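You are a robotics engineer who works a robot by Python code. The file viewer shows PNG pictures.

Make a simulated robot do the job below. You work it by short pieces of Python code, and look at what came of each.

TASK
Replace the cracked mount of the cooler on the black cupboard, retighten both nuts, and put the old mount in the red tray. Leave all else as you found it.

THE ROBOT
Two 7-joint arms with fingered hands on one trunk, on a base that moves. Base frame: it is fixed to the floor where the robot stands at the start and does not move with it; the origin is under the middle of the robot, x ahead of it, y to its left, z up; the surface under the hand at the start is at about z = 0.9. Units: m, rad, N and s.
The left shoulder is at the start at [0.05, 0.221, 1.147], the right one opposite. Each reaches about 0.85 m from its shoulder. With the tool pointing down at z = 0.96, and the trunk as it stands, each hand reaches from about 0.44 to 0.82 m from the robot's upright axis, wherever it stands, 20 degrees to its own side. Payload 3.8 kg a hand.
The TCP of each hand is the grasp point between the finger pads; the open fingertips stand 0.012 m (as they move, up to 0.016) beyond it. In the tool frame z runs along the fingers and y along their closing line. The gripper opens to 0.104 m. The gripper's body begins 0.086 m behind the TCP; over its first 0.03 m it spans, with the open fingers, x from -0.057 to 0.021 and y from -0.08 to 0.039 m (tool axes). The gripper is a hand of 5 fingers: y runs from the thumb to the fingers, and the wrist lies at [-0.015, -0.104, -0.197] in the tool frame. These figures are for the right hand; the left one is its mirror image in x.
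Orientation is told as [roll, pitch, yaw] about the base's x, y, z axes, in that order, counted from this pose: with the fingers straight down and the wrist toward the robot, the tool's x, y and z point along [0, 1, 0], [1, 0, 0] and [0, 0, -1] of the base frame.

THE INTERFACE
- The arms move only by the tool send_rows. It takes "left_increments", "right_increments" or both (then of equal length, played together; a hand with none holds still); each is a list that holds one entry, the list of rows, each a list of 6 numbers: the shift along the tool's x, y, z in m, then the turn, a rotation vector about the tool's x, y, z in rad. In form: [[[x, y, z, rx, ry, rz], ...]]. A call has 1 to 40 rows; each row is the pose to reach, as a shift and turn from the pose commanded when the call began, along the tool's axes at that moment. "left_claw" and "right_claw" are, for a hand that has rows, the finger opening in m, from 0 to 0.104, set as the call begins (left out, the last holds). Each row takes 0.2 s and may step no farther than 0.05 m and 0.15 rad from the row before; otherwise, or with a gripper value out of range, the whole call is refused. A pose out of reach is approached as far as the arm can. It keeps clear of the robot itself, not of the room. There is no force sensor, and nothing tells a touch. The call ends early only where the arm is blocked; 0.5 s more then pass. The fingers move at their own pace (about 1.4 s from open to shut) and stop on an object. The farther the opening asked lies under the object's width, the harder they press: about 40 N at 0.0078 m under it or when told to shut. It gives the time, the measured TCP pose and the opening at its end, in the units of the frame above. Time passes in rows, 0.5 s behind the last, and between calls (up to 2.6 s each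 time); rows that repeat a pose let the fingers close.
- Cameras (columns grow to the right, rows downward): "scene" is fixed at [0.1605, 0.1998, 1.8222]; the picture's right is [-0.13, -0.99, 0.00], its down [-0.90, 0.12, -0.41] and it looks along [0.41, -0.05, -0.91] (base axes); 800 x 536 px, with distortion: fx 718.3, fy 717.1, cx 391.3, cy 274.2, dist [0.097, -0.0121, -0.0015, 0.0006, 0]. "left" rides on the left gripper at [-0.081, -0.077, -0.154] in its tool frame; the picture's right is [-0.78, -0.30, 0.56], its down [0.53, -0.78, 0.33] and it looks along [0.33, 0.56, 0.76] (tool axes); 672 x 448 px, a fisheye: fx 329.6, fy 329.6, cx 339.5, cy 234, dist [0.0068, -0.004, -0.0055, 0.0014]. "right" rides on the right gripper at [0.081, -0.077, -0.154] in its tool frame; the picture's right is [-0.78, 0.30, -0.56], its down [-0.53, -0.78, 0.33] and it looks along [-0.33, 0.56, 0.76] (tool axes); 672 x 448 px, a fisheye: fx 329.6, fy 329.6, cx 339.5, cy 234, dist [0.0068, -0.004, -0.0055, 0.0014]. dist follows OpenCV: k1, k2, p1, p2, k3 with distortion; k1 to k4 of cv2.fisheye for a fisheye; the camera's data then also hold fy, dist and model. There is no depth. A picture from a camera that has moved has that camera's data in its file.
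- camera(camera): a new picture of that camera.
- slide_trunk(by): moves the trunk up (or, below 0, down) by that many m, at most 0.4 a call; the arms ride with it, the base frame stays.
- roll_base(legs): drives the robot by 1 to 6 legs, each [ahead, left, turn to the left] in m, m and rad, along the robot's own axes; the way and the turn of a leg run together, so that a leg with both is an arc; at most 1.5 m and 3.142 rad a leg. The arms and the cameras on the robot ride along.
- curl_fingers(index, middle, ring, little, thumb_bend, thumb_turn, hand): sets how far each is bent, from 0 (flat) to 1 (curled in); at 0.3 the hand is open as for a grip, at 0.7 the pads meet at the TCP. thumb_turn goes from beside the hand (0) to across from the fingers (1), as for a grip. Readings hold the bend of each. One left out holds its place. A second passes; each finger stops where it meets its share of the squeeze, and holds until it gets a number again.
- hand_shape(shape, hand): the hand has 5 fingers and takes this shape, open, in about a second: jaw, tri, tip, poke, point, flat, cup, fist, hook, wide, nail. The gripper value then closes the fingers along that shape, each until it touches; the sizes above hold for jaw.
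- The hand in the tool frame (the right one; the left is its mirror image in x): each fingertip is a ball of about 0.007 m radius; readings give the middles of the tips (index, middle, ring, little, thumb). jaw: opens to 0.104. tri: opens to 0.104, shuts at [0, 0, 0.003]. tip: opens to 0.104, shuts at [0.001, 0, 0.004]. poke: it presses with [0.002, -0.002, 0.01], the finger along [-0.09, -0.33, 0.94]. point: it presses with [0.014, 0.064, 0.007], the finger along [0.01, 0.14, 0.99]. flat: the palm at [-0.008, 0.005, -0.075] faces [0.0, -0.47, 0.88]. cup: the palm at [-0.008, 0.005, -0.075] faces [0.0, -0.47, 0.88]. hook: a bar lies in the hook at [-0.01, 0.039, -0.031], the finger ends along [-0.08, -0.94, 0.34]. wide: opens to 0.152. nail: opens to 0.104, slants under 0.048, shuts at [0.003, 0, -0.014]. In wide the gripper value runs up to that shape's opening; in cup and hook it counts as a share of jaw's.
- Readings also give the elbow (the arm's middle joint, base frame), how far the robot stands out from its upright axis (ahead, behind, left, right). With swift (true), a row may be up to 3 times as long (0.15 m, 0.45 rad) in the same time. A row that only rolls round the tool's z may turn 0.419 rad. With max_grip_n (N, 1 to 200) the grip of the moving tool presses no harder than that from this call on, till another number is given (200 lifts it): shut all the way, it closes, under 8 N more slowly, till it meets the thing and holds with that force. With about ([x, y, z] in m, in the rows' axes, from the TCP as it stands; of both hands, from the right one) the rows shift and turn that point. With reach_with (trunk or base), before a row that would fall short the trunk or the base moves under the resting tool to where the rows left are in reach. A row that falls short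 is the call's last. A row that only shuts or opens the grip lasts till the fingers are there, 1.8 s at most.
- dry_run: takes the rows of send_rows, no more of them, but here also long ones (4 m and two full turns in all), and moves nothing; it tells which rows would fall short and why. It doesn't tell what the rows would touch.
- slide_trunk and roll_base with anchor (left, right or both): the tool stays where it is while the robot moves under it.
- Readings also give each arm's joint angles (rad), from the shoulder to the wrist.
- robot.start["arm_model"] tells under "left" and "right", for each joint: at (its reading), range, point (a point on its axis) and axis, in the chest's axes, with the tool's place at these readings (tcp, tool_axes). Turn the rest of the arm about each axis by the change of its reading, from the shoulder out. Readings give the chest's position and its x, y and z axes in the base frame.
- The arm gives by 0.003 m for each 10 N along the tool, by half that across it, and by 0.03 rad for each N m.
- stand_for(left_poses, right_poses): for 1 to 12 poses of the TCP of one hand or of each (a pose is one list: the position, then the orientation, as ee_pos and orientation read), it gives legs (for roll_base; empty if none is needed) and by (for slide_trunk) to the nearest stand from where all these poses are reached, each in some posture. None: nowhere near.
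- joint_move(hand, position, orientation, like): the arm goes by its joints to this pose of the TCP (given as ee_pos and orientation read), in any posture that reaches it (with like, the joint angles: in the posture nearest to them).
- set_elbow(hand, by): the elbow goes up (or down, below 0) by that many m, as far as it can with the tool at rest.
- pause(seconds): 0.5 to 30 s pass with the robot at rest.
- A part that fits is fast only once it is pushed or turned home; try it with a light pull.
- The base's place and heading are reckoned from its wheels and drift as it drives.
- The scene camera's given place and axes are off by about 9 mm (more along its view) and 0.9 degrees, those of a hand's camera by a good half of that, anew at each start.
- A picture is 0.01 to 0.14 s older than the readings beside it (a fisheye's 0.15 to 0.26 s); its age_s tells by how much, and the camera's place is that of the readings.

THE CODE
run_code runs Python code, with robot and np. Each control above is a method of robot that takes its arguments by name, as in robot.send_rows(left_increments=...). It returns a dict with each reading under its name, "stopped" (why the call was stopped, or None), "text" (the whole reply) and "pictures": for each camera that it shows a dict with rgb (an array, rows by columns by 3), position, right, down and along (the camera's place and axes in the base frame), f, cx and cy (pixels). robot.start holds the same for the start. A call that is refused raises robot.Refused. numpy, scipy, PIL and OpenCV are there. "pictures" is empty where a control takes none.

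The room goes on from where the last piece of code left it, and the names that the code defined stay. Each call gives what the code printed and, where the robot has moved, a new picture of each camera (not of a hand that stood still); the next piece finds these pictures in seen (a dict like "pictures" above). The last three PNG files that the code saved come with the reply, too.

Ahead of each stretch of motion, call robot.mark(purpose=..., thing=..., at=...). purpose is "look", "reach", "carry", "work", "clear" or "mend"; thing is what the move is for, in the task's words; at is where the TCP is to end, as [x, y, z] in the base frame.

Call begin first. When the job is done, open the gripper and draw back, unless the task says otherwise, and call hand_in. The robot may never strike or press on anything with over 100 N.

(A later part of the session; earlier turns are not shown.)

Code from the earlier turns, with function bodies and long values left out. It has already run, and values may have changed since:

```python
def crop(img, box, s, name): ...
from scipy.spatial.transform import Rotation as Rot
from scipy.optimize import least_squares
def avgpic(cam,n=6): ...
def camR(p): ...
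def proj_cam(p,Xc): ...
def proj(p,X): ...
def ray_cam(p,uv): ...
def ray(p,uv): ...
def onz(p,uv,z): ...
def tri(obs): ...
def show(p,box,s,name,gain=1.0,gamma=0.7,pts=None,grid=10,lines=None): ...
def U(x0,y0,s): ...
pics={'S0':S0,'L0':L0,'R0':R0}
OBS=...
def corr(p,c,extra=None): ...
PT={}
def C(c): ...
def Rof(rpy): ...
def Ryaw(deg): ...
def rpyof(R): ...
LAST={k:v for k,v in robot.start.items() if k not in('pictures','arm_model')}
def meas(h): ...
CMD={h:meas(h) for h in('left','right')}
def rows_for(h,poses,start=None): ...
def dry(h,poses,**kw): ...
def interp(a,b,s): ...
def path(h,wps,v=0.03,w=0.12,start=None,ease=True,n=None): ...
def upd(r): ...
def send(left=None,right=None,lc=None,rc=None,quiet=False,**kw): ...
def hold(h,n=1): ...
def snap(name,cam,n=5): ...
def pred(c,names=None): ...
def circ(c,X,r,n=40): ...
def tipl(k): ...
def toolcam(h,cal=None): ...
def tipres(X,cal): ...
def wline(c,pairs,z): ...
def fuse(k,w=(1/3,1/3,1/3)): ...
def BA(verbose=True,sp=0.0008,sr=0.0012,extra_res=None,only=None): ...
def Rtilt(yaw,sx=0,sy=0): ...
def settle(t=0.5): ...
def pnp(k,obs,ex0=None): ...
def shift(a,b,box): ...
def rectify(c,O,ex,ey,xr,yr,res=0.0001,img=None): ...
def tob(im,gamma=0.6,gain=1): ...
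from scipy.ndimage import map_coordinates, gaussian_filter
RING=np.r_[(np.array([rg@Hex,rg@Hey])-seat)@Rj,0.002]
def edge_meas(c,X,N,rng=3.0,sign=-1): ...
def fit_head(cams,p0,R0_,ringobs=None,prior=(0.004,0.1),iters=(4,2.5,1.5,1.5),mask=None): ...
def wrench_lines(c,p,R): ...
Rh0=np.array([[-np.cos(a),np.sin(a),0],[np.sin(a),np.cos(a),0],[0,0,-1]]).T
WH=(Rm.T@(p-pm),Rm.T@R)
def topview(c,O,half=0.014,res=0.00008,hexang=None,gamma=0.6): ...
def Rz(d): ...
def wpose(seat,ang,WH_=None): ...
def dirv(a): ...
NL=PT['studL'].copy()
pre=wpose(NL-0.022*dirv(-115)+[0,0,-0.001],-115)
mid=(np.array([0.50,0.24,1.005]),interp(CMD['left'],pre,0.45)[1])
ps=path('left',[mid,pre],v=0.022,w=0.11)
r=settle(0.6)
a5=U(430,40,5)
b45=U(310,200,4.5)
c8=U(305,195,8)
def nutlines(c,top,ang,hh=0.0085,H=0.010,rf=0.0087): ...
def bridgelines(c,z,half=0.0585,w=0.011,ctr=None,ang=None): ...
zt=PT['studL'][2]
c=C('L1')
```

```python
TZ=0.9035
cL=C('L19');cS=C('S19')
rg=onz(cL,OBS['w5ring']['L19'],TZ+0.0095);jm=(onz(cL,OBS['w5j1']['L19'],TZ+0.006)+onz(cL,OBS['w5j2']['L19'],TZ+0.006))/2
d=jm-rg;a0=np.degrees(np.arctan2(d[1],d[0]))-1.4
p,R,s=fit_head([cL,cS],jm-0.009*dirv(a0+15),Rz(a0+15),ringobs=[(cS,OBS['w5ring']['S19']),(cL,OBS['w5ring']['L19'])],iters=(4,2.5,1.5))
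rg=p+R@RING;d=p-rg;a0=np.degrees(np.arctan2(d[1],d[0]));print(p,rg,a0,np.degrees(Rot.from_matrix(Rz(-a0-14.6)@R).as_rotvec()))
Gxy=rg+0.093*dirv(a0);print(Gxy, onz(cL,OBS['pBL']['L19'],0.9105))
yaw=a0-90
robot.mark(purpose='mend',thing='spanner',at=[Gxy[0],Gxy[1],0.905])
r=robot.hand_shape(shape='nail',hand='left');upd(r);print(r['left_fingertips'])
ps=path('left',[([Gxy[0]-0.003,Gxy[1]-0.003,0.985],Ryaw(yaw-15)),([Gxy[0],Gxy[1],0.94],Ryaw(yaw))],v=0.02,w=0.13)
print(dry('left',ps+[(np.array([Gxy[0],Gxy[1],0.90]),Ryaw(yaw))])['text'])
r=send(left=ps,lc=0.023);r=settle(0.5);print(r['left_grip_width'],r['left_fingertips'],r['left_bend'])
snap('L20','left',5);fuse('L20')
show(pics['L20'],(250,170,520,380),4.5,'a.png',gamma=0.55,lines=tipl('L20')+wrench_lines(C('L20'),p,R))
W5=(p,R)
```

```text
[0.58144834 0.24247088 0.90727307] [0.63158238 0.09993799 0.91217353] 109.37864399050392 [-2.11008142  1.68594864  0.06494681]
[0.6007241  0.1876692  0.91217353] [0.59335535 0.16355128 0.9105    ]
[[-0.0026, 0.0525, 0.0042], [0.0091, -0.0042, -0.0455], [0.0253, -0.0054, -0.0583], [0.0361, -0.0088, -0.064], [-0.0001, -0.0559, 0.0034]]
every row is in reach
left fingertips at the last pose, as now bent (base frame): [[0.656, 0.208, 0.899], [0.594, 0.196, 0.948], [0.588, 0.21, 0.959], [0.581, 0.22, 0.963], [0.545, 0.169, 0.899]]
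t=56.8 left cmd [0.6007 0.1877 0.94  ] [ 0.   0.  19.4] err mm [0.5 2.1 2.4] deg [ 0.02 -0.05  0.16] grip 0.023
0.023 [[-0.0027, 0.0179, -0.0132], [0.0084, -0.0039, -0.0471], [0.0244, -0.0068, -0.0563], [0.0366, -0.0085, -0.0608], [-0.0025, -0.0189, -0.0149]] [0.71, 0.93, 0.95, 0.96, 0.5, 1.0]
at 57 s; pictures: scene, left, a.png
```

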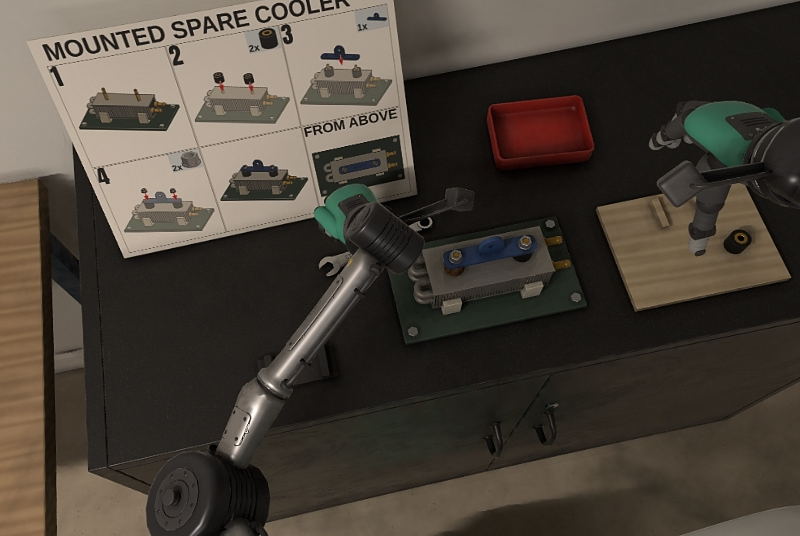

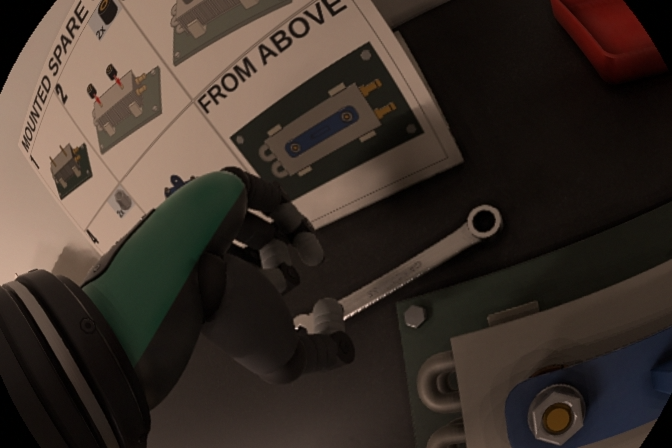

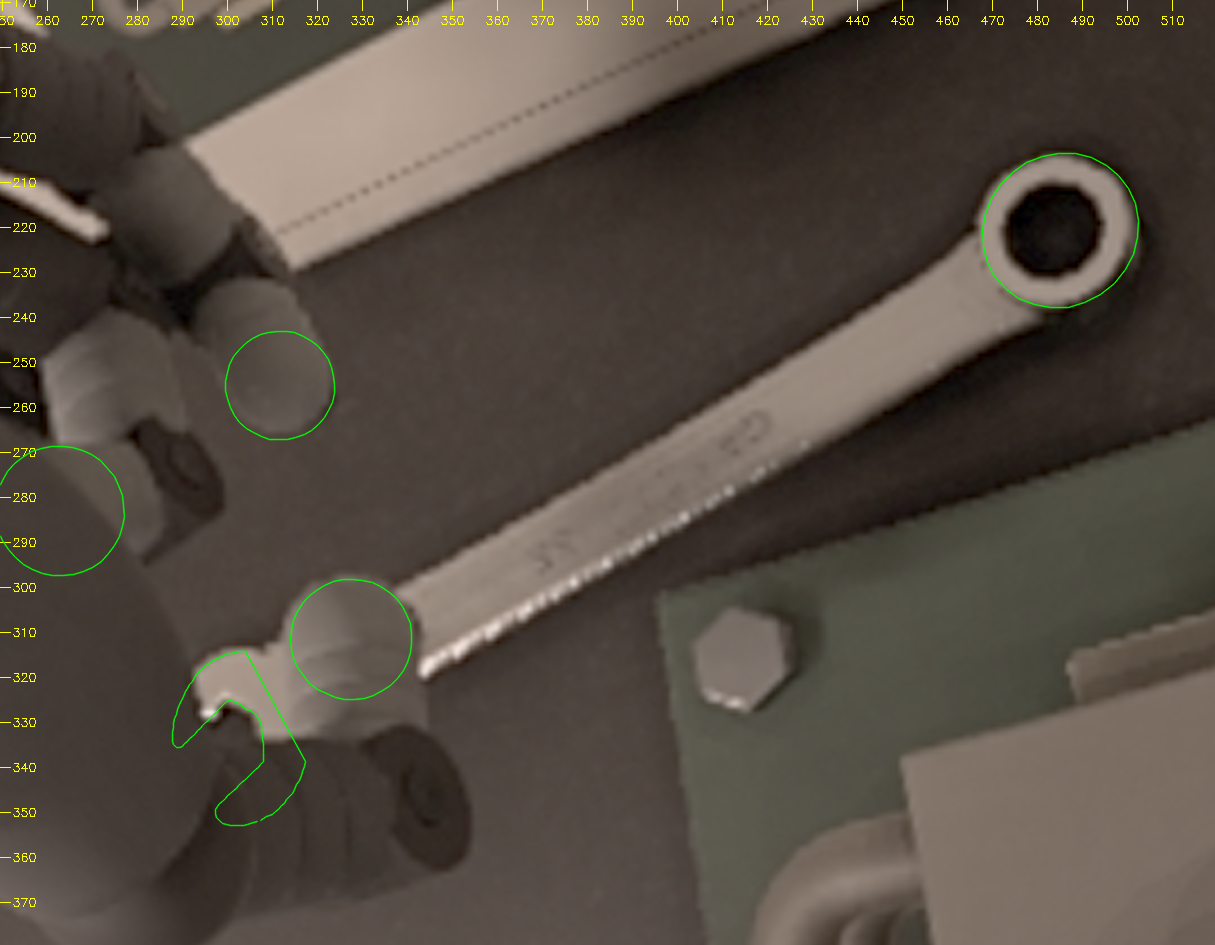

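```python
G5=rg+0.098*dirv(a0)+0.0005*dirv(a0-90);G5[2]=0.8945;R5=Ryaw(yaw)
r=send(left=path('left',[(G5*[1,1,0]+[0,0,0.915],R5),(G5,R5)],v=0.008));print(r['left_fingertips'])
r=send(left=hold('left',4),lc=0.0,max_grip_n=5);print(r['left_fingertips'])
r=settle(0.5);print(r['left_grip_width'],r['left_fingertips'],r['left_ee_pos'])
snap('L21','left',4);fuse('L21')
show(pics['L21'],(250,140,520,380),4.5,'a.png',gamma=0.55,lines=tipl('L21')+wrench_lines(C('L21'),*W5))
```

```text
t=59.2 left cmd [0.5995 0.1926 0.8945] [ 0.   0.  19.4] err mm [ 0.4  1.5 -0.2] deg [ 0.15 -0.07  0.16] grip 0.023
[[-0.0027, 0.0179, -0.0132], [0.0084, -0.0039, -0.0471], [0.0244, -0.0068, -0.0563], [0.0366, -0.0085, -0.0608], [-0.0025, -0.0189, -0.0149]]
t=61.1 left cmd [0.5995 0.1926 0.8945] [ 0.   0.  19.4] err mm [0.3 1.6 0.3] deg [ 0.15 -0.07  0.16] grip 0.0073
[[-0.0041, 0.0095, -0.0136], [0.0086, -0.0038, -0.0553], [0.0253, -0.0068, -0.062], [0.036, -0.0066, -0.0679], [-0.0023, -0.0137, -0.0151]]
0.0077 [[-0.0041, 0.0095, -0.0136], [0.0089, -0.0028, -0.0579], [0.0253, -0.0048, -0.0637], [0.0381, -0.0059, -0.0693], [-0.0023, -0.0137, -0.0151]] [0.5998, 0.1942, 0.8947]
at 62 s; pictures: scene, left, a.png
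```

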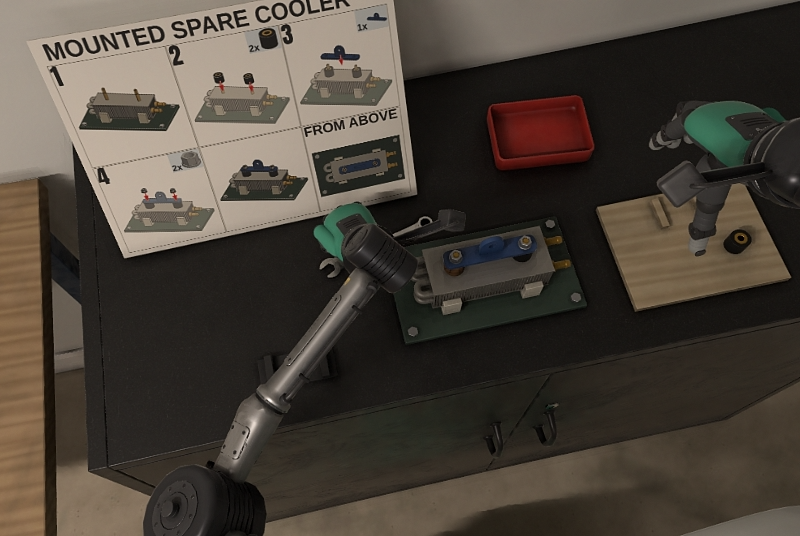

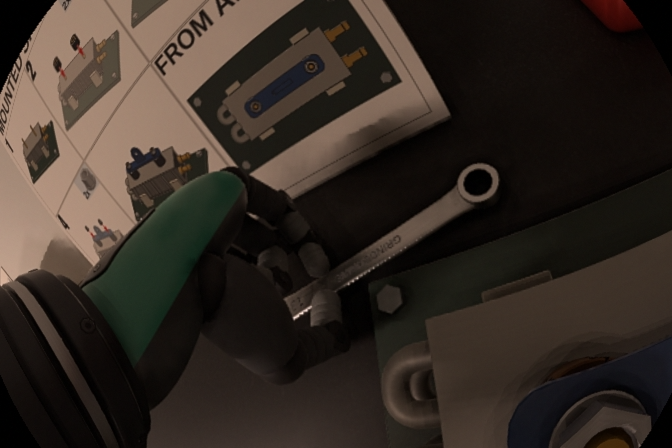

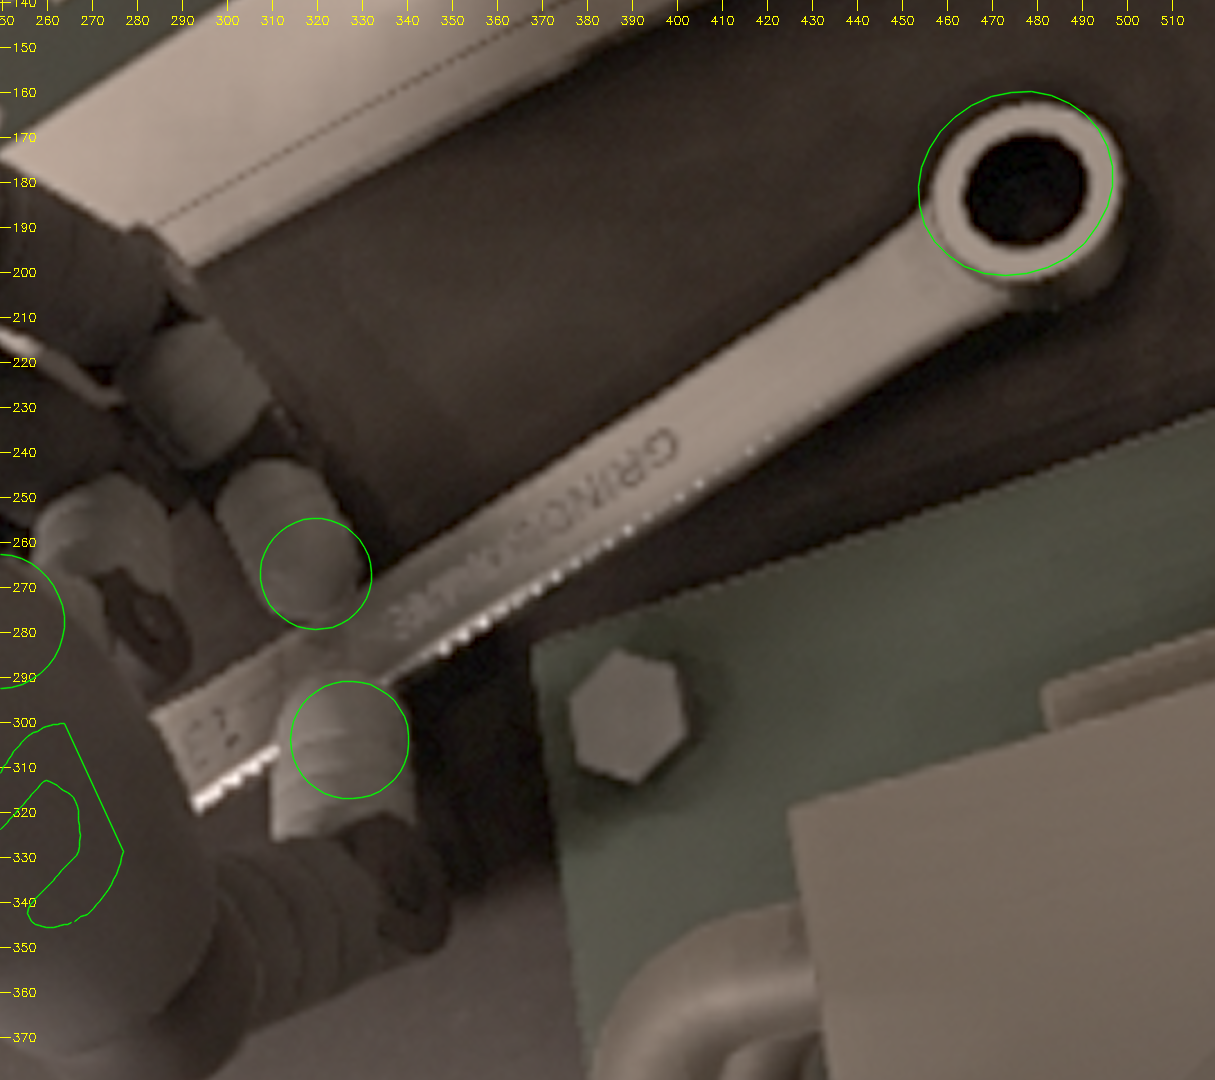

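```python
r=send(left=hold('left',1),lc=0.020);print(r['left_fingertips'])
G5[2]=0.8912
r=send(left=[(G5,R5)]*2);print(r['left_fingertips'])
r=send(left=hold('left',4),lc=0.0,max_grip_n=5);print(r['left_fingertips'])
r=settle(0.5);print(r['left_grip_width'],r['left_fingertips'],r['left_ee_pos'])
snap('L22','left',4);fuse('L22')
print('bolt shift',shift('L21','L22',(365,275,415,325)),'3.3mm=',proj(C('L21'),PT['bBL']+[0,0,0.0033])-proj(C('L21'),PT['bBL']))
show(pics['L22'],(250,140,520,380),4.5,'a.png',gamma=0.55,lines=tipl('L22')+wrench_lines(C('L22'),*W5))
```

```text
t=63.1 left cmd [0.5995 0.1926 0.8945] [ 0.   0.  19.4] err mm [ 0.3  1.5 -0.2] deg [ 0.15 -0.07  0.16] grip 0.0203
[[-0.0019, 0.0166, -0.0127], [0.0087, -0.0034, -0.0477], [0.0246, -0.007, -0.0557], [0.037, -0.0087, -0.0628], [-0.0024, -0.0181, -0.0155]]
t=63.7 left cmd [0.5995 0.1926 0.8912] [ 0.   0.  19.4] err mm [-0.   0.9  2.8] deg [ 0.08 -0.22  0.16] grip 0.0203
[[-0.0035, 0.0167, -0.0143], [0.0093, -0.0038, -0.0472], [0.0251, -0.0062, -0.0548], [0.0357, -0.0084, -0.0621], [-0.0024, -0.0181, -0.0155]]
t=65.0 left cmd [0.5995 0.1926 0.8912] [ 0.   0.  19.4] err mm [-0.   1.   2.3] deg [ 0.18 -0.18  0.16] grip 0.0106
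[[-0.0037, 0.0119, -0.014], [0.0083, -0.0042, -0.0512], [0.0251, -0.0073, -0.0595], [0.0359, -0.0079, -0.0652], [-0.003, -0.0141, -0.0165]]
0.0101 [[-0.0037, 0.0119, -0.014], [0.0089, -0.0035, -0.0557], [0.0253, -0.0065, -0.063], [0.0361, -0.007, -0.0683], [-0.0028, -0.0134, -0.0159]] [0.5994, 0.1935, 0.8937]
bolt shift (array([-2.25, -0.39]), 0.983) 3.3mm= [[-3.21453428 -1.24536921]]
at 66 s; pictures: scene, a.png
```

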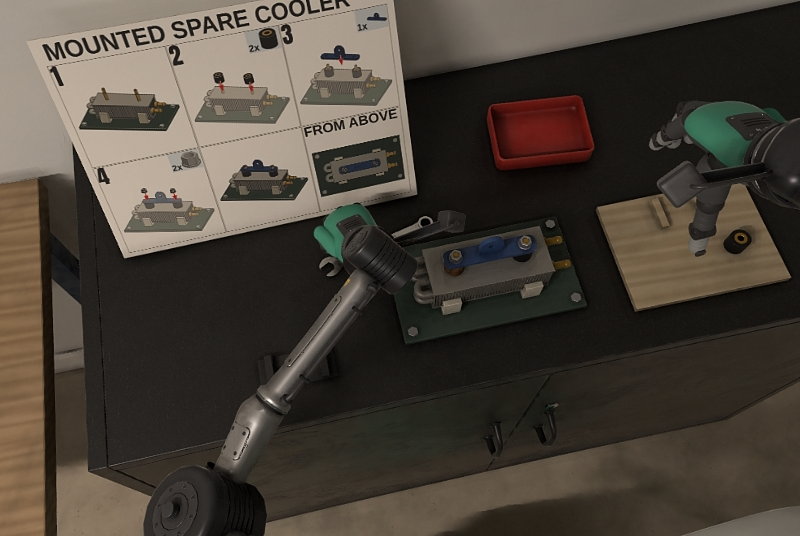

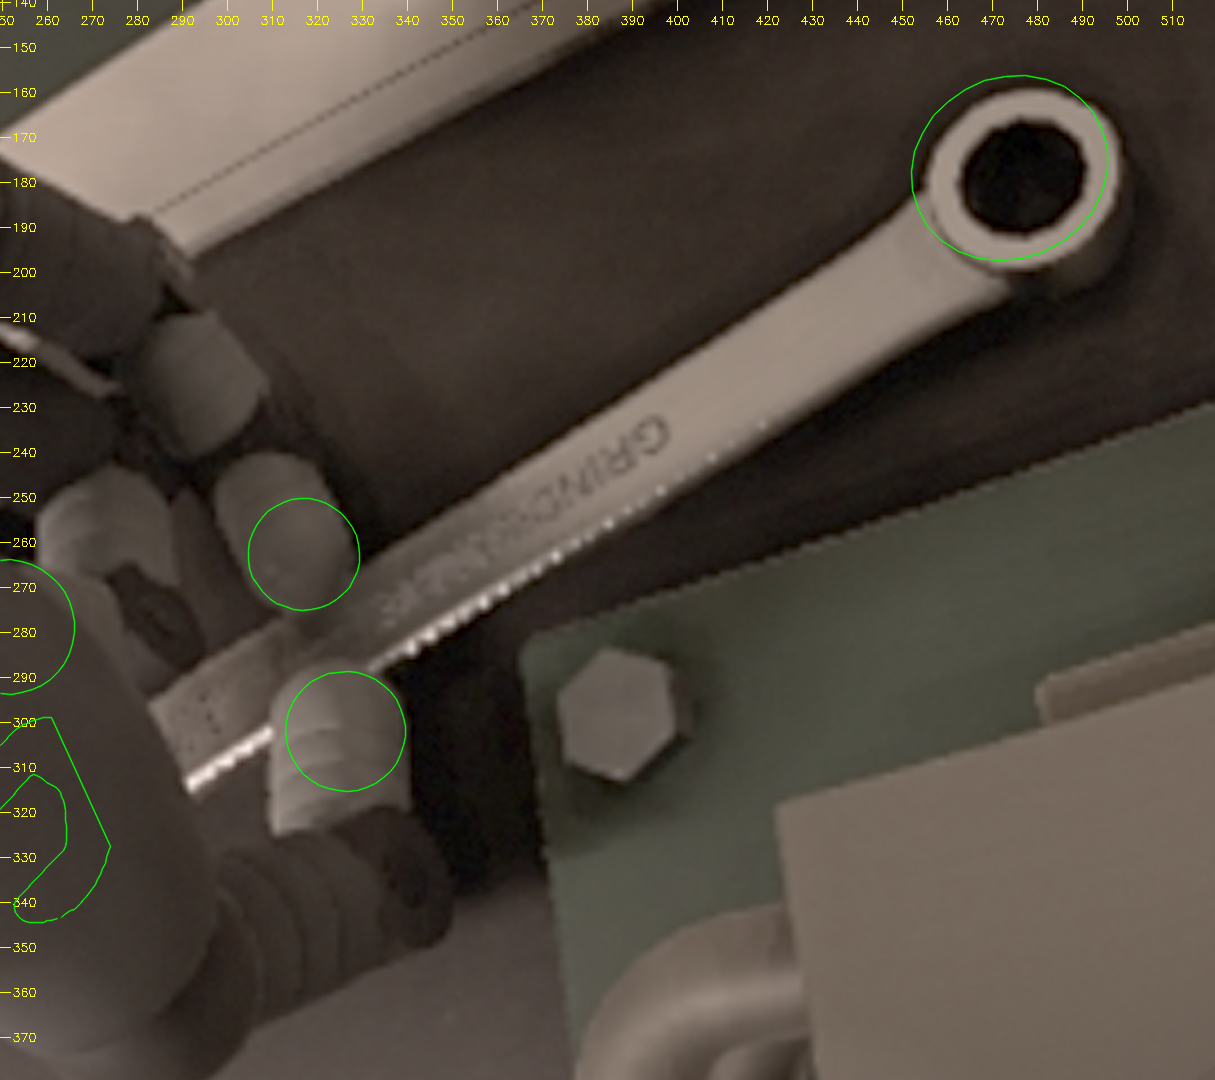

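```python
r=send(left=[(G5+[0,0,0.006],R5),(G5+[0,0,0.012],R5)]);print(r['left_fingertips'])
r=settle(0.6);print(r['left_grip_width'],r['left_fingertips'],r['left_ee_pos'])
snap('L23','left',4);fuse('L23');snap('S23','scene',3)
show(pics['L23'],(250,140,520,380),4.5,'a.png',gamma=0.55,lines=tipl('L23')+wrench_lines(C('L23'),*W5))
show(pics['S23'],(305,195,455,295),8,'b.png',lines=wrench_lines(C('S23'),*W5))
```

```text
t=66.3 left cmd [0.5995 0.1926 0.9032] [ 0.   0.  19.4] err mm [0.6 0.7 1.6] deg [ 0.15 -0.07  0.04] grip 0.0085
[[-0.0037, 0.011, -0.0141], [0.0092, -0.0037, -0.0573], [0.0251, -0.0053, -0.064], [0.0358, -0.0064, -0.0692], [-0.0027, -0.0134, -0.0146]]
0.0084 [[-0.0037, 0.011, -0.0141], [0.0092, -0.0037, -0.0573], [0.0251, -0.0053, -0.064], [0.0358, -0.0064, -0.0692], [-0.0027, -0.0134, -0.0146]] [0.5996, 0.1934, 0.9051]
at 67 s; pictures: scene, left, a.png, b.png
```

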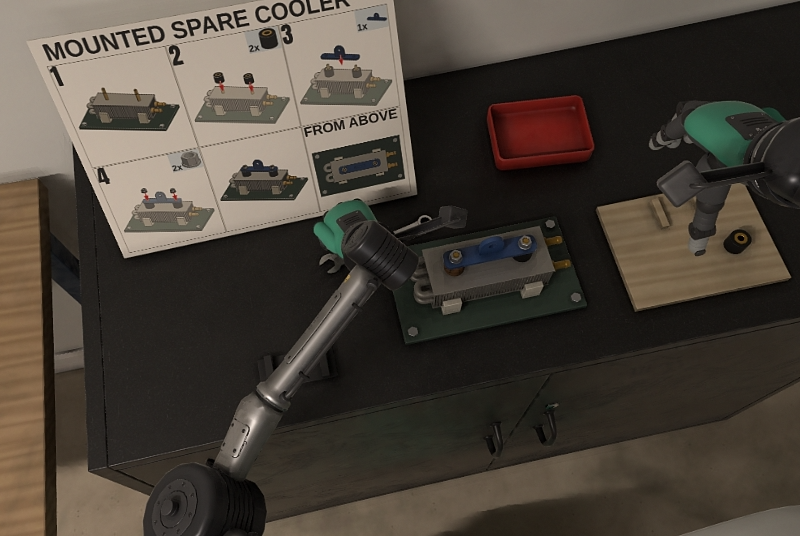

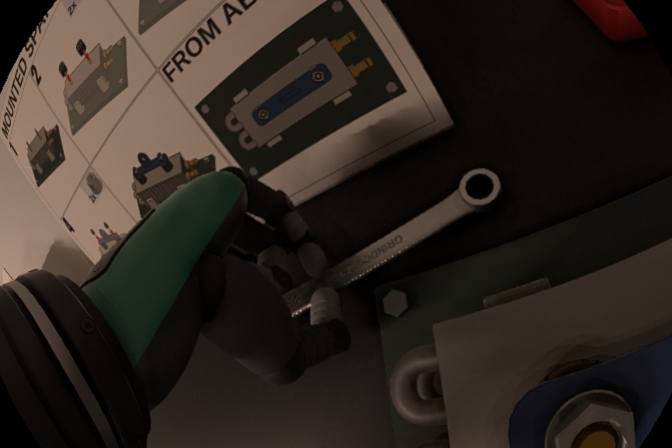

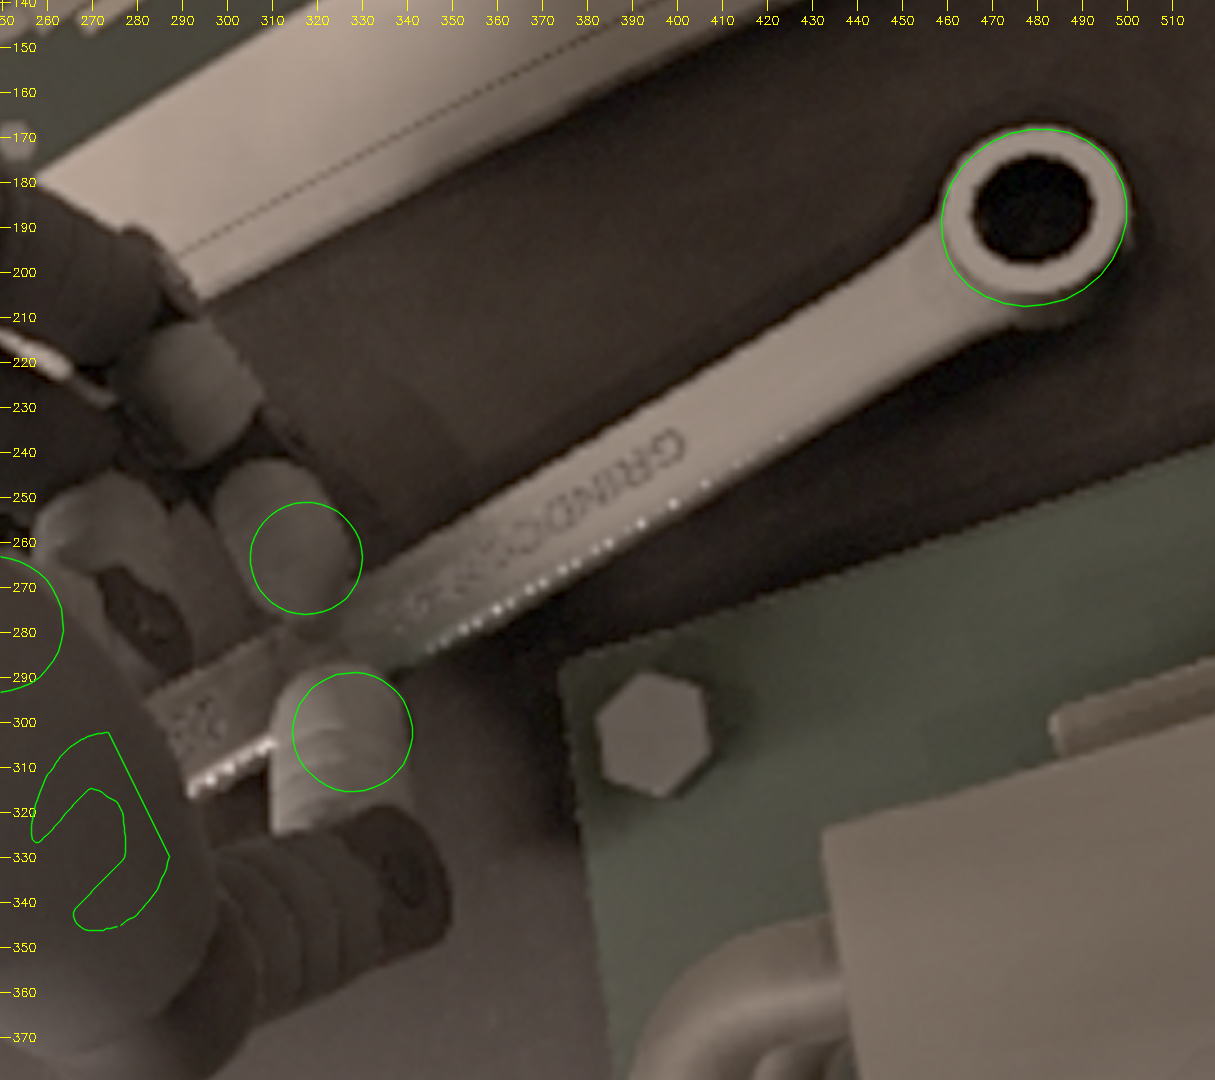

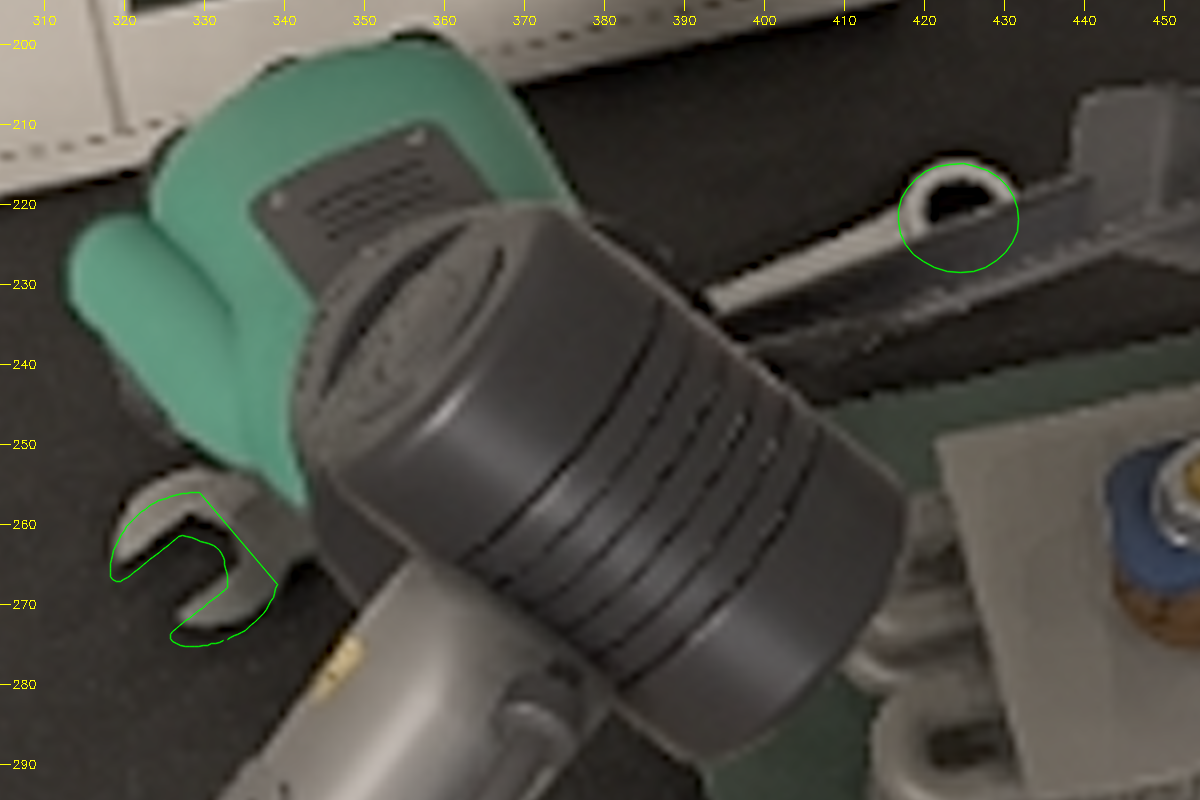

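```python
AM=robot.start['arm_model']
def fk(h,q,chest=None):
    m=AM[h];R=np.eye(3);t=np.zeros(3);pts=[];axs=[]
    for i in range(7):
        p=R@np.array(m['point'][i])+t;a=R@np.array(m['axis'][i]);a/=np.linalg.norm(a)
        pts.append(p);axs.append(a)
        Q=Rot.from_rotvec(a*(q[i]-m['at'][i])).as_matrix();R=Q@R;t=Q@(t-p)+p
    cp,cR=chest or (np.array(LAST['chest position']),np.array(LAST['chest axes']).T)
    u,_,vt=np.linalg.svd(np.array(m['tool_axes']).T)
    return cp+cR@(R@np.array(m['tcp'])+t),cR@R@(u@vt),[cp+cR@p for p in pts],[cR@a for a in axs]
for h in('left','right'):
    p,R,pts,_=fk(h,LAST[h+'_joint angles']);print(p,LAST[h+'_ee_pos'],rpyof(R),pts[3],LAST[h+'_elbow'])
def ik(h,p,R,q0,margin=0.05,wq=0.002,chest=None):
    rg_=np.array(AM[h]['range']);lo=rg_[:,0]+margin;hi=rg_[:,1]-margin
    q0=np.clip(q0,lo+1e-6,hi-1e-6)
    def f(q):
        pp,RR,_,_=fk(h,q,chest);return np.r_[pp-p,0.2*Rot.from_matrix(RR@R.T).as_rotvec(),wq*(q-q0)]
    def J(q):
        pp,RR,pts,axs=fk(h,q,chest);return np.vstack([np.array([np.cross(a,pp-o) for a,o in zip(axs,pts)]).T,0.2*np.array(axs).T,wq*np.eye(7)])
    s=least_squares(f,q0,J,bounds=(lo,hi),max_nfev=60)
    return s.x,np.linalg.norm(s.fun[:6])
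rs=np.random.RandomState(0)
def ik_all(h,p,R,n=14,chest=None):
    rg_=np.array(AM[h]['range']);out=[]
    for i in range(n):
        q,e=ik(h,p,R,rs.uniform(rg_[:,0],rg_[:,1])*0.7,chest=chest)
        if e<0.001: out.append(q)
    return out
def Rflat(a,thumb_up=True):
    "spanner head (tool -x) toward a"
    x=-dirv(a);y=np.array([0,0,-1.]) if thumb_up else np.array([0,0,1.]);return np.array([x,y,np.cross(x,y)]).T
def marg(h,q): rg_=np.array(AM[h]['range']);return np.minimum(q-rg_[:,0],rg_[:,1]-q).min()
for nm,p,a in[('edge',[0.345,0.20,0.906],5),('edge',[0.345,0.20,0.906],-15),('L',PT['studL']-0.124*dirv(-10),-10),('L',PT['studL']-0.124*dirv(40),40),('L',PT['studL']-0.124*dirv(-60),-60),('R',PT['studR']-0.124*dirv(-10),-10),('R',PT['studR']-0.124*dirv(50),50),('R',PT['studR']-0.124*dirv(-40),-40)]:
    qs=ik_all('left',np.array(p),Rflat(a));qs.sort(key=lambda q:-marg('left',q))
    print(nm,a,len(qs))
    for q in qs[:3]: print('   ',np.round(q,2),round(marg('left',q),2),np.round(fk('left',q)[2][3],3))
print(LAST['left_joint angles'])
```

```text
[0.59980398 0.19449763 0.90408268] [0.5996, 0.1934, 0.9051] [ 0.00256581 -0.00218175  0.33932002] [0.25825357 0.38660067 1.02147057] [0.255, 0.3855, 1.0235]
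[ 0.48221889 -0.11797296  1.1958141 ] [0.483, -0.1171, 1.1946] [ 4.03152161e-04 -3.50174470e-05  1.23866219e-03] [ 0.2867155  -0.38602904  1.2027458 ] [0.2834, -0.3854, 1.2027]
edge 5 12
    [-0.33  0.83  0.37  2.17 -1.35  1.44 -1.23] 0.34 [-0.01   0.445  0.966]
    [ 0.53  1.75 -0.92  2.17 -0.58  0.79 -1.71] 0.34 [0.056 0.513 1.18 ]
    [-0.62  1.19  0.46  2.17 -1.08  1.11 -1.36] 0.34 [0.004 0.498 1.059]
edge -15 10
    [ 0.16  1.37 -0.31  1.95  2.22 -1.31  1.52] 0.56 [0.08  0.506 1.081]
    [ 0.08  1.3  -0.19  1.95  2.16 -1.37  1.57] 0.56 [0.074 0.501 1.061]
    [ 0.94  1.5  -1.18  1.95 -0.78  1.21 -1.71] 0.56 [0.094 0.51  1.121]
L -10 11
    [ 0.66  0.97 -0.43  1.99  1.96 -1.45  2.11] 0.53 [0.16  0.455 1.008]
    [ 1.01  1.19 -0.89  1.99  2.18 -1.23  1.99] 0.53 [0.162 0.484 1.077]
    [ 1.31  1.25 -1.23  1.99  2.28 -1.15  1.92] 0.53 [0.164 0.489 1.109]
L 40 9
    [ 0.6   0.72 -0.66  2.46  0.76 -1.23 -2.84] 0.06 [0.174 0.4   0.949]
    [ 1.61  1.04 -1.63  2.46  0.79 -0.78 -2.31] 0.06 [0.222 0.458 1.128]
    [ 0.48  0.57 -0.54  2.46 -2.43  1.34  0.18] 0.05 [0.158 0.367 0.916]
L -60 0
R -10 11
    [ 0.9   0.83 -0.74  1.98  1.85 -1.3   2.27] 0.53 [0.212 0.424 1.009]
    [ 1.13  0.95 -1.02  1.98  2.01 -1.14  2.21] 0.53 [0.218 0.445 1.056]
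    [ 1.14  0.96 -1.03  1.98  2.01 -1.13  2.21] 0.53 [0.218 0.446 1.058]
R 50 11
    [ 0.87  0.33 -1.03  2.22  0.36 -1.41 -2.49] 0.3 [0.252 0.291 0.945]
    [ 1.4   0.5  -1.44  2.22  0.54 -1.21 -2.07] 0.3 [0.309 0.335 1.066]
    [ 1.05  0.41 -1.17  2.22  0.44 -1.35 -2.33] 0.3 [0.278 0.314 0.985]
R -40 10
    [ 1.46  0.74 -1.31  1.4   2.3  -1.66  1.57] 0.35 [0.28  0.397 1.095]
    [ 1.31  0.7  -1.09  1.4   2.17 -1.74  1.64] 0.27 [0.277 0.389 1.066]
    [ 1.21  0.65 -0.92  1.4   2.07 -1.82  1.68] 0.19 [0.276 0.378 1.043]
[1.094, 0.679, -0.906, 1.719, 0.539, -1.562, 1.07]
at 67 s; pictures: none, as the robot has not moved
```

```python
show(pics['S23'],(270,375,450,440),7,'a.png',gamma=0.5)
show(pics['L17'],(300,340,620,448),4,'b.png',gamma=0.5,grid=20)
def edgepts(c,us,v0f,rng=6,sign=1):
    g=gaussian_filter(c['f32'].mean(2),(0.6,2.0));out=[]
    for u in us:
        v0=v0f(u);vs=np.arange(v0-rng,v0+rng,0.1);val=map_coordinates(g,[vs,np.full_like(vs,u)],order=3)
        out.append((u,vs[np.argmax(sign*np.gradient(val))]))
    return out
c=C('S23')
for uv in edgepts(c,[120,200,300,350,400,500,600],lambda u:459-(u-150)*0.2255,8): print('S',uv,np.round(onz(c,uv,0.9025),4))
c=C('L17')
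for uv in edgepts(c,[300,350,400,450,500],lambda u:np.interp(u,[300,400,500],[420,424,415]),8): print('L',uv,np.round(onz(c,uv,0.9025),4))
```

```text
S (120, np.float64(462.265000000001)) [0.3511 0.518  0.9025]
S (200, np.float64(444.22500000000105)) [0.3598 0.4216 0.9025]
S (300, np.float64(428.77500000000265)) [0.3625 0.297  0.9025]
S (350, np.float64(417.8000000000027)) [0.3682 0.233  0.9025]
S (400, np.float64(399.4250000000011)) [0.3837 0.1668 0.9025]
S (500, np.float64(384.7750000000029)) [0.3869 0.0359 0.9025]
S (600, np.float64(363.6250000000032)) [ 0.3992 -0.0977  0.9025]
L (300, np.float64(419.1000000000016)) [0.3682 0.3401 0.9025]
L (350, np.float64(427.300000000003)) [0.3674 0.2958 0.9025]
L (400, np.float64(422.5000000000015)) [0.3736 0.2591 0.9025]
L (450, np.float64(418.6000000000016)) [0.3767 0.2268 0.9025]
L (500, np.float64(412.3000000000012)) [0.3793 0.197  0.9025]
at 67 s; pictures: a.png, b.png
```

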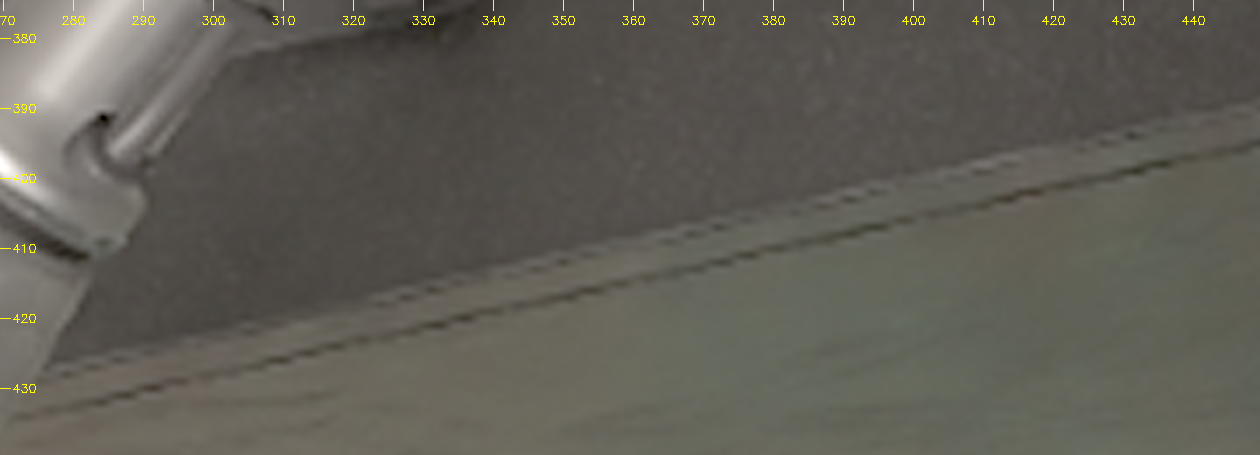

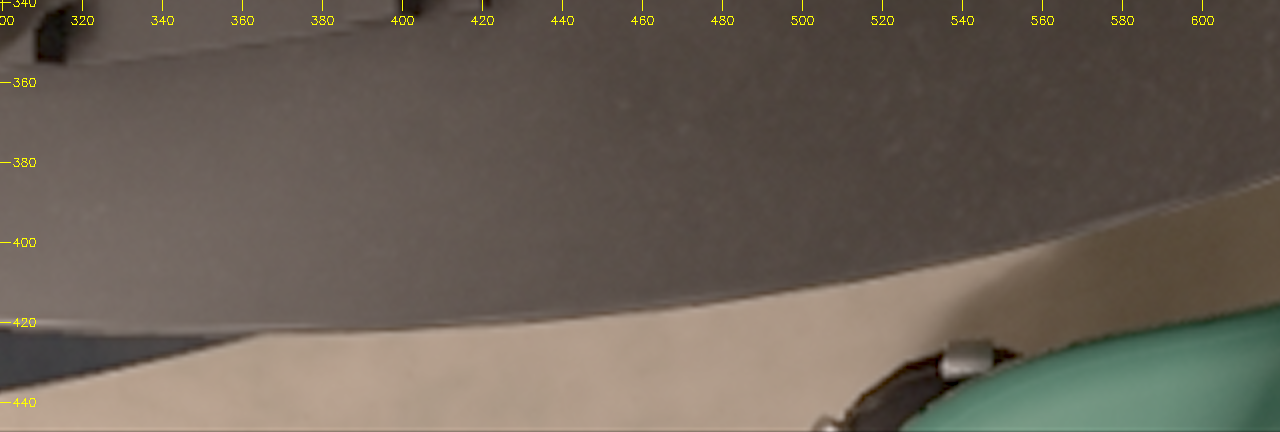

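```python
from scipy.interpolate import PchipInterpolator
def spline_path(h,wps,v=0.02,w=0.1,start=None):
    "smooth curve through waypoints; yaw-free general orientation by piecewise slerp"
    P_=[start or CMD[h]]+[(np.array(p,float),R) for p,R in wps]
    seg=[max(np.linalg.norm(b[0]-a[0])/v,np.linalg.norm(Rot.from_matrix(a[1].T@b[1]).as_rotvec())/w,1e-6) for a,b in zip(P_,P_[1:])]
    cum=np.r_[0,np.cumsum(seg)];T=cum[-1]
    fp=PchipInterpolator(cum,np.array([p for p,R in P_]))
    ramp=min(2.0,T/2);N=max(1,int(np.ceil(T+ramp)));a=ramp/(T+ramp);k=1/(1-a)
    out=[]
    for t in np.linspace(0,1,N+1)[1:]:
        s=T*(k*t*t/(2*a) if t<a else (1-k*(1-t)**2/(2*a) if t>1-a else k*(t-a/2)));s=min(s,T)
        i=min(np.searchsorted(cum,s,side='right')-1,len(seg)-1)
        out.append((fp(s),interp(P_[i],P_[i+1],min(1,(s-cum[i])/seg[i]))[1]))
    return out
def nailpose(rx,ry,a,z=0.9032):
    p=np.array([rx,ry,z])+0.098*dirv(a)+0.0005*dirv(a-90);return p,Ryaw(a-90)
wps=[nailpose(0.612,0.160,108),nailpose(0.592,0.197,98),nailpose(0.555,0.203,72),nailpose(0.505,0.197,42),nailpose(0.455,0.186,17),nailpose(0.415,0.178,6)]
ps=spline_path('left',wps,v=0.014,w=0.09);print(len(ps),dry('left',ps+[nailpose(0.325,0.169,5,0.894)])['text'])
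robot.mark(purpose='mend',thing='spanner, to the front edge for a firmer grip',at=nailpose(0.325,0.169,5)[0].tolist())
r=send(left=ps);print(r['left_fingertips'])
snap('tmp','left',3);show(pics['tmp'],(250,140,520,380),4.5,'a.png',gamma=0.55)
```

```text
29 every row is in reach
left fingertips at the last pose, as now bent (base frame): [[0.421, 0.167, 0.909], [0.431, 0.182, 0.952], [0.447, 0.185, 0.959], [0.458, 0.187, 0.964], [0.419, 0.191, 0.91]]
t=73.2 left cmd [0.5125 0.1877 0.9032] [  0.   0. -84.] err mm [1.7 0.2 0.8] deg [ 0.1   0.18 -0.05] grip 0.0079
[[-0.0044, 0.01, -0.0135], [0.0092, -0.0037, -0.0573], [0.0251, -0.0053, -0.064], [0.0358, -0.0064, -0.0692], [-0.002, -0.0132, -0.0138]]
at 73 s; pictures: scene, left, a.png
```

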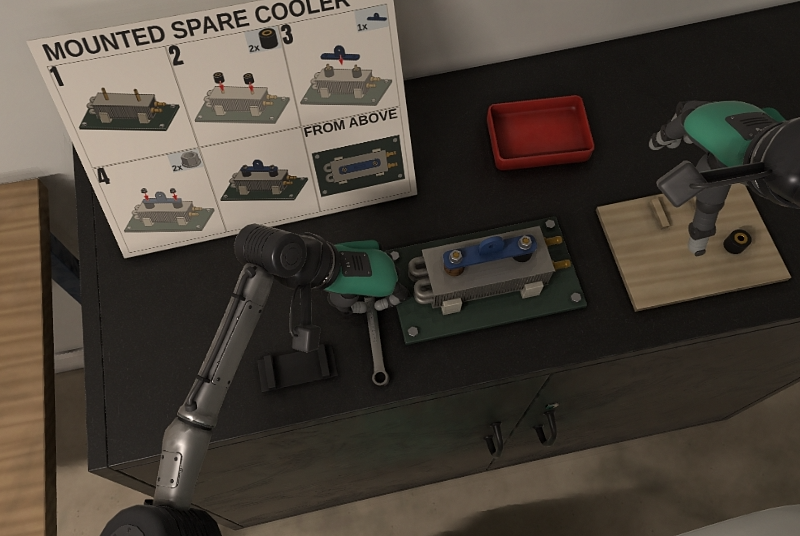

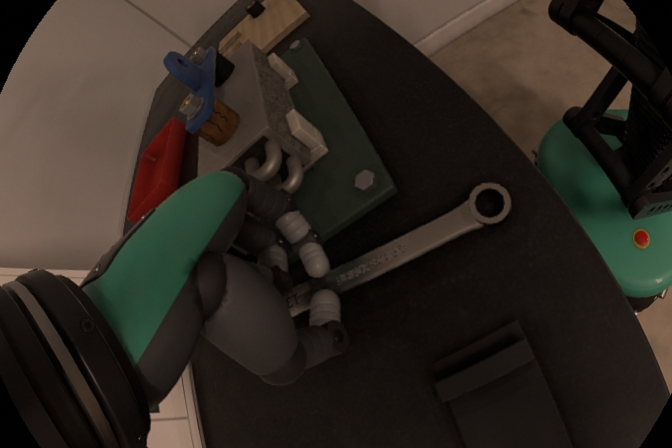

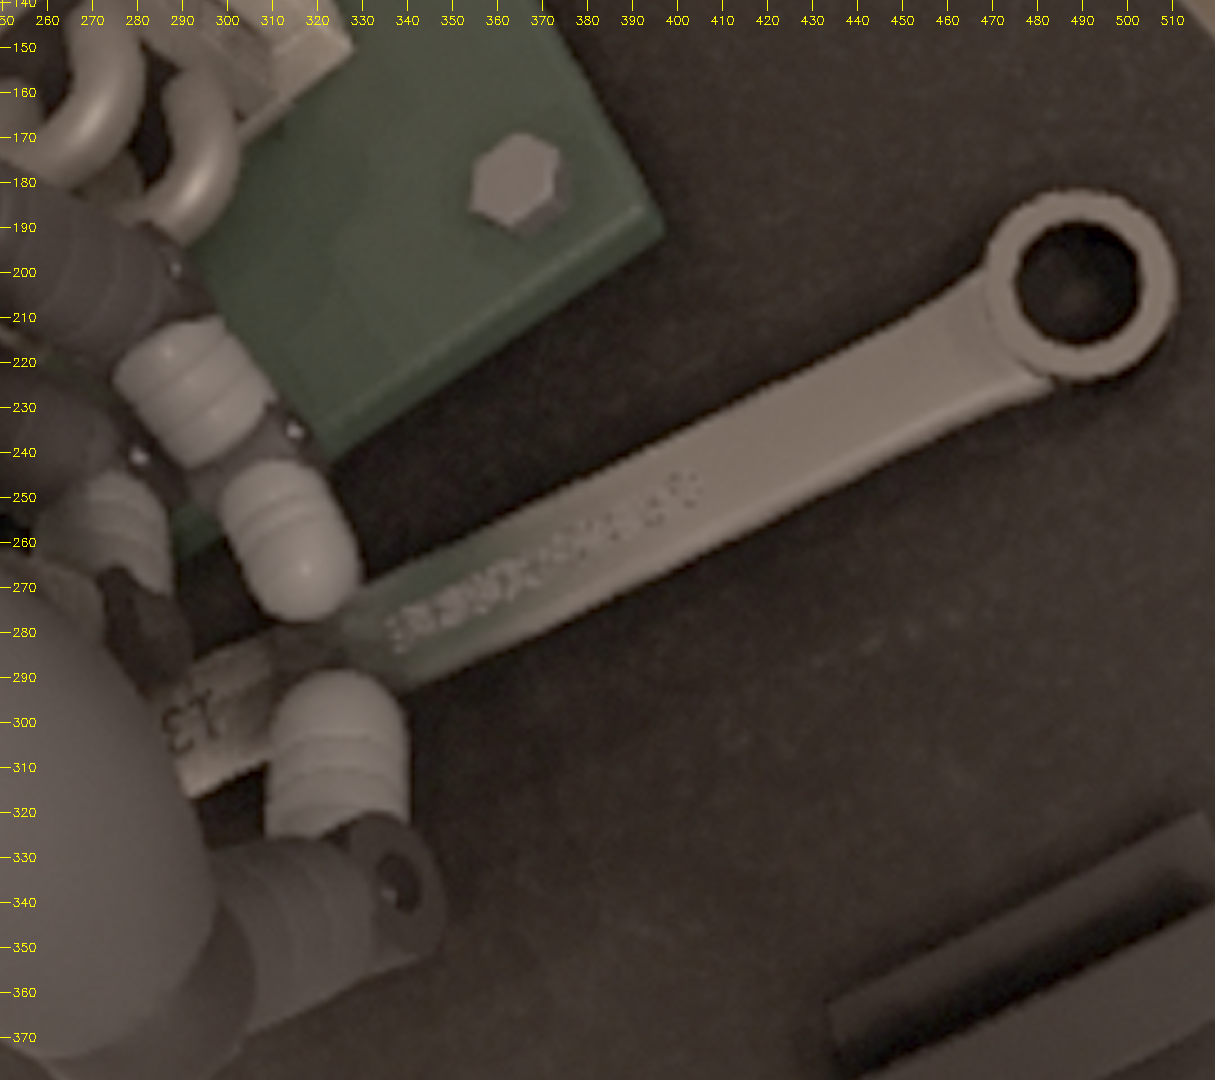

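```python
snap('S24','scene',3);show(pics['S24'],(340,270,420,410),7,'b.png')
c=C('S24');g=c['f32'].mean(2)[371:388,372:389];yy,xx=np.mgrid[371:388,372:389];w=np.clip(g-60,0,None)*((xx-380)**2+(yy-378.5)**2<81)
uv=((xx*w).sum()/w.sum(),(yy*w).sum()/w.sum());rgp=onz(c,uv,0.912);print(uv,rgp,np.linalg.norm((rgp-CMD['left'][0])[:2]))
Re=Ryaw(-84);E=np.array([0.326+np.linalg.norm((rgp-CMD['left'][0])[:2]),0.178,0.8955]);print(E)
r=send(left=spline_path('left',[([0.478,0.184,0.8965],Re),(E,Re)],v=0.012));print(r['left_fingertips'])
snap('S25','scene',3);show(pics['S25'],(320,320,440,480),6,'a.png')
```

```text
(np.float64(379.575311942959), np.float64(377.27852049910877)) [0.41339399 0.18961677 0.912     ] 0.0991390594652683
[0.42513906 0.178      0.8955    ]
t=75.5 left cmd [0.4251 0.178  0.8955] [  0.   0. -84.] err mm [-0.   1.7  0.4] deg [0.1  0.18 0.06] grip 0.0085
[[-0.0044, 0.01, -0.0135], [0.0092, -0.0037, -0.0573], [0.0251, -0.0053, -0.064], [0.0358, -0.0064, -0.0692], [-0.0033, -0.0127, -0.0153]]
at 76 s; pictures: scene, left, b.png, a.png
```

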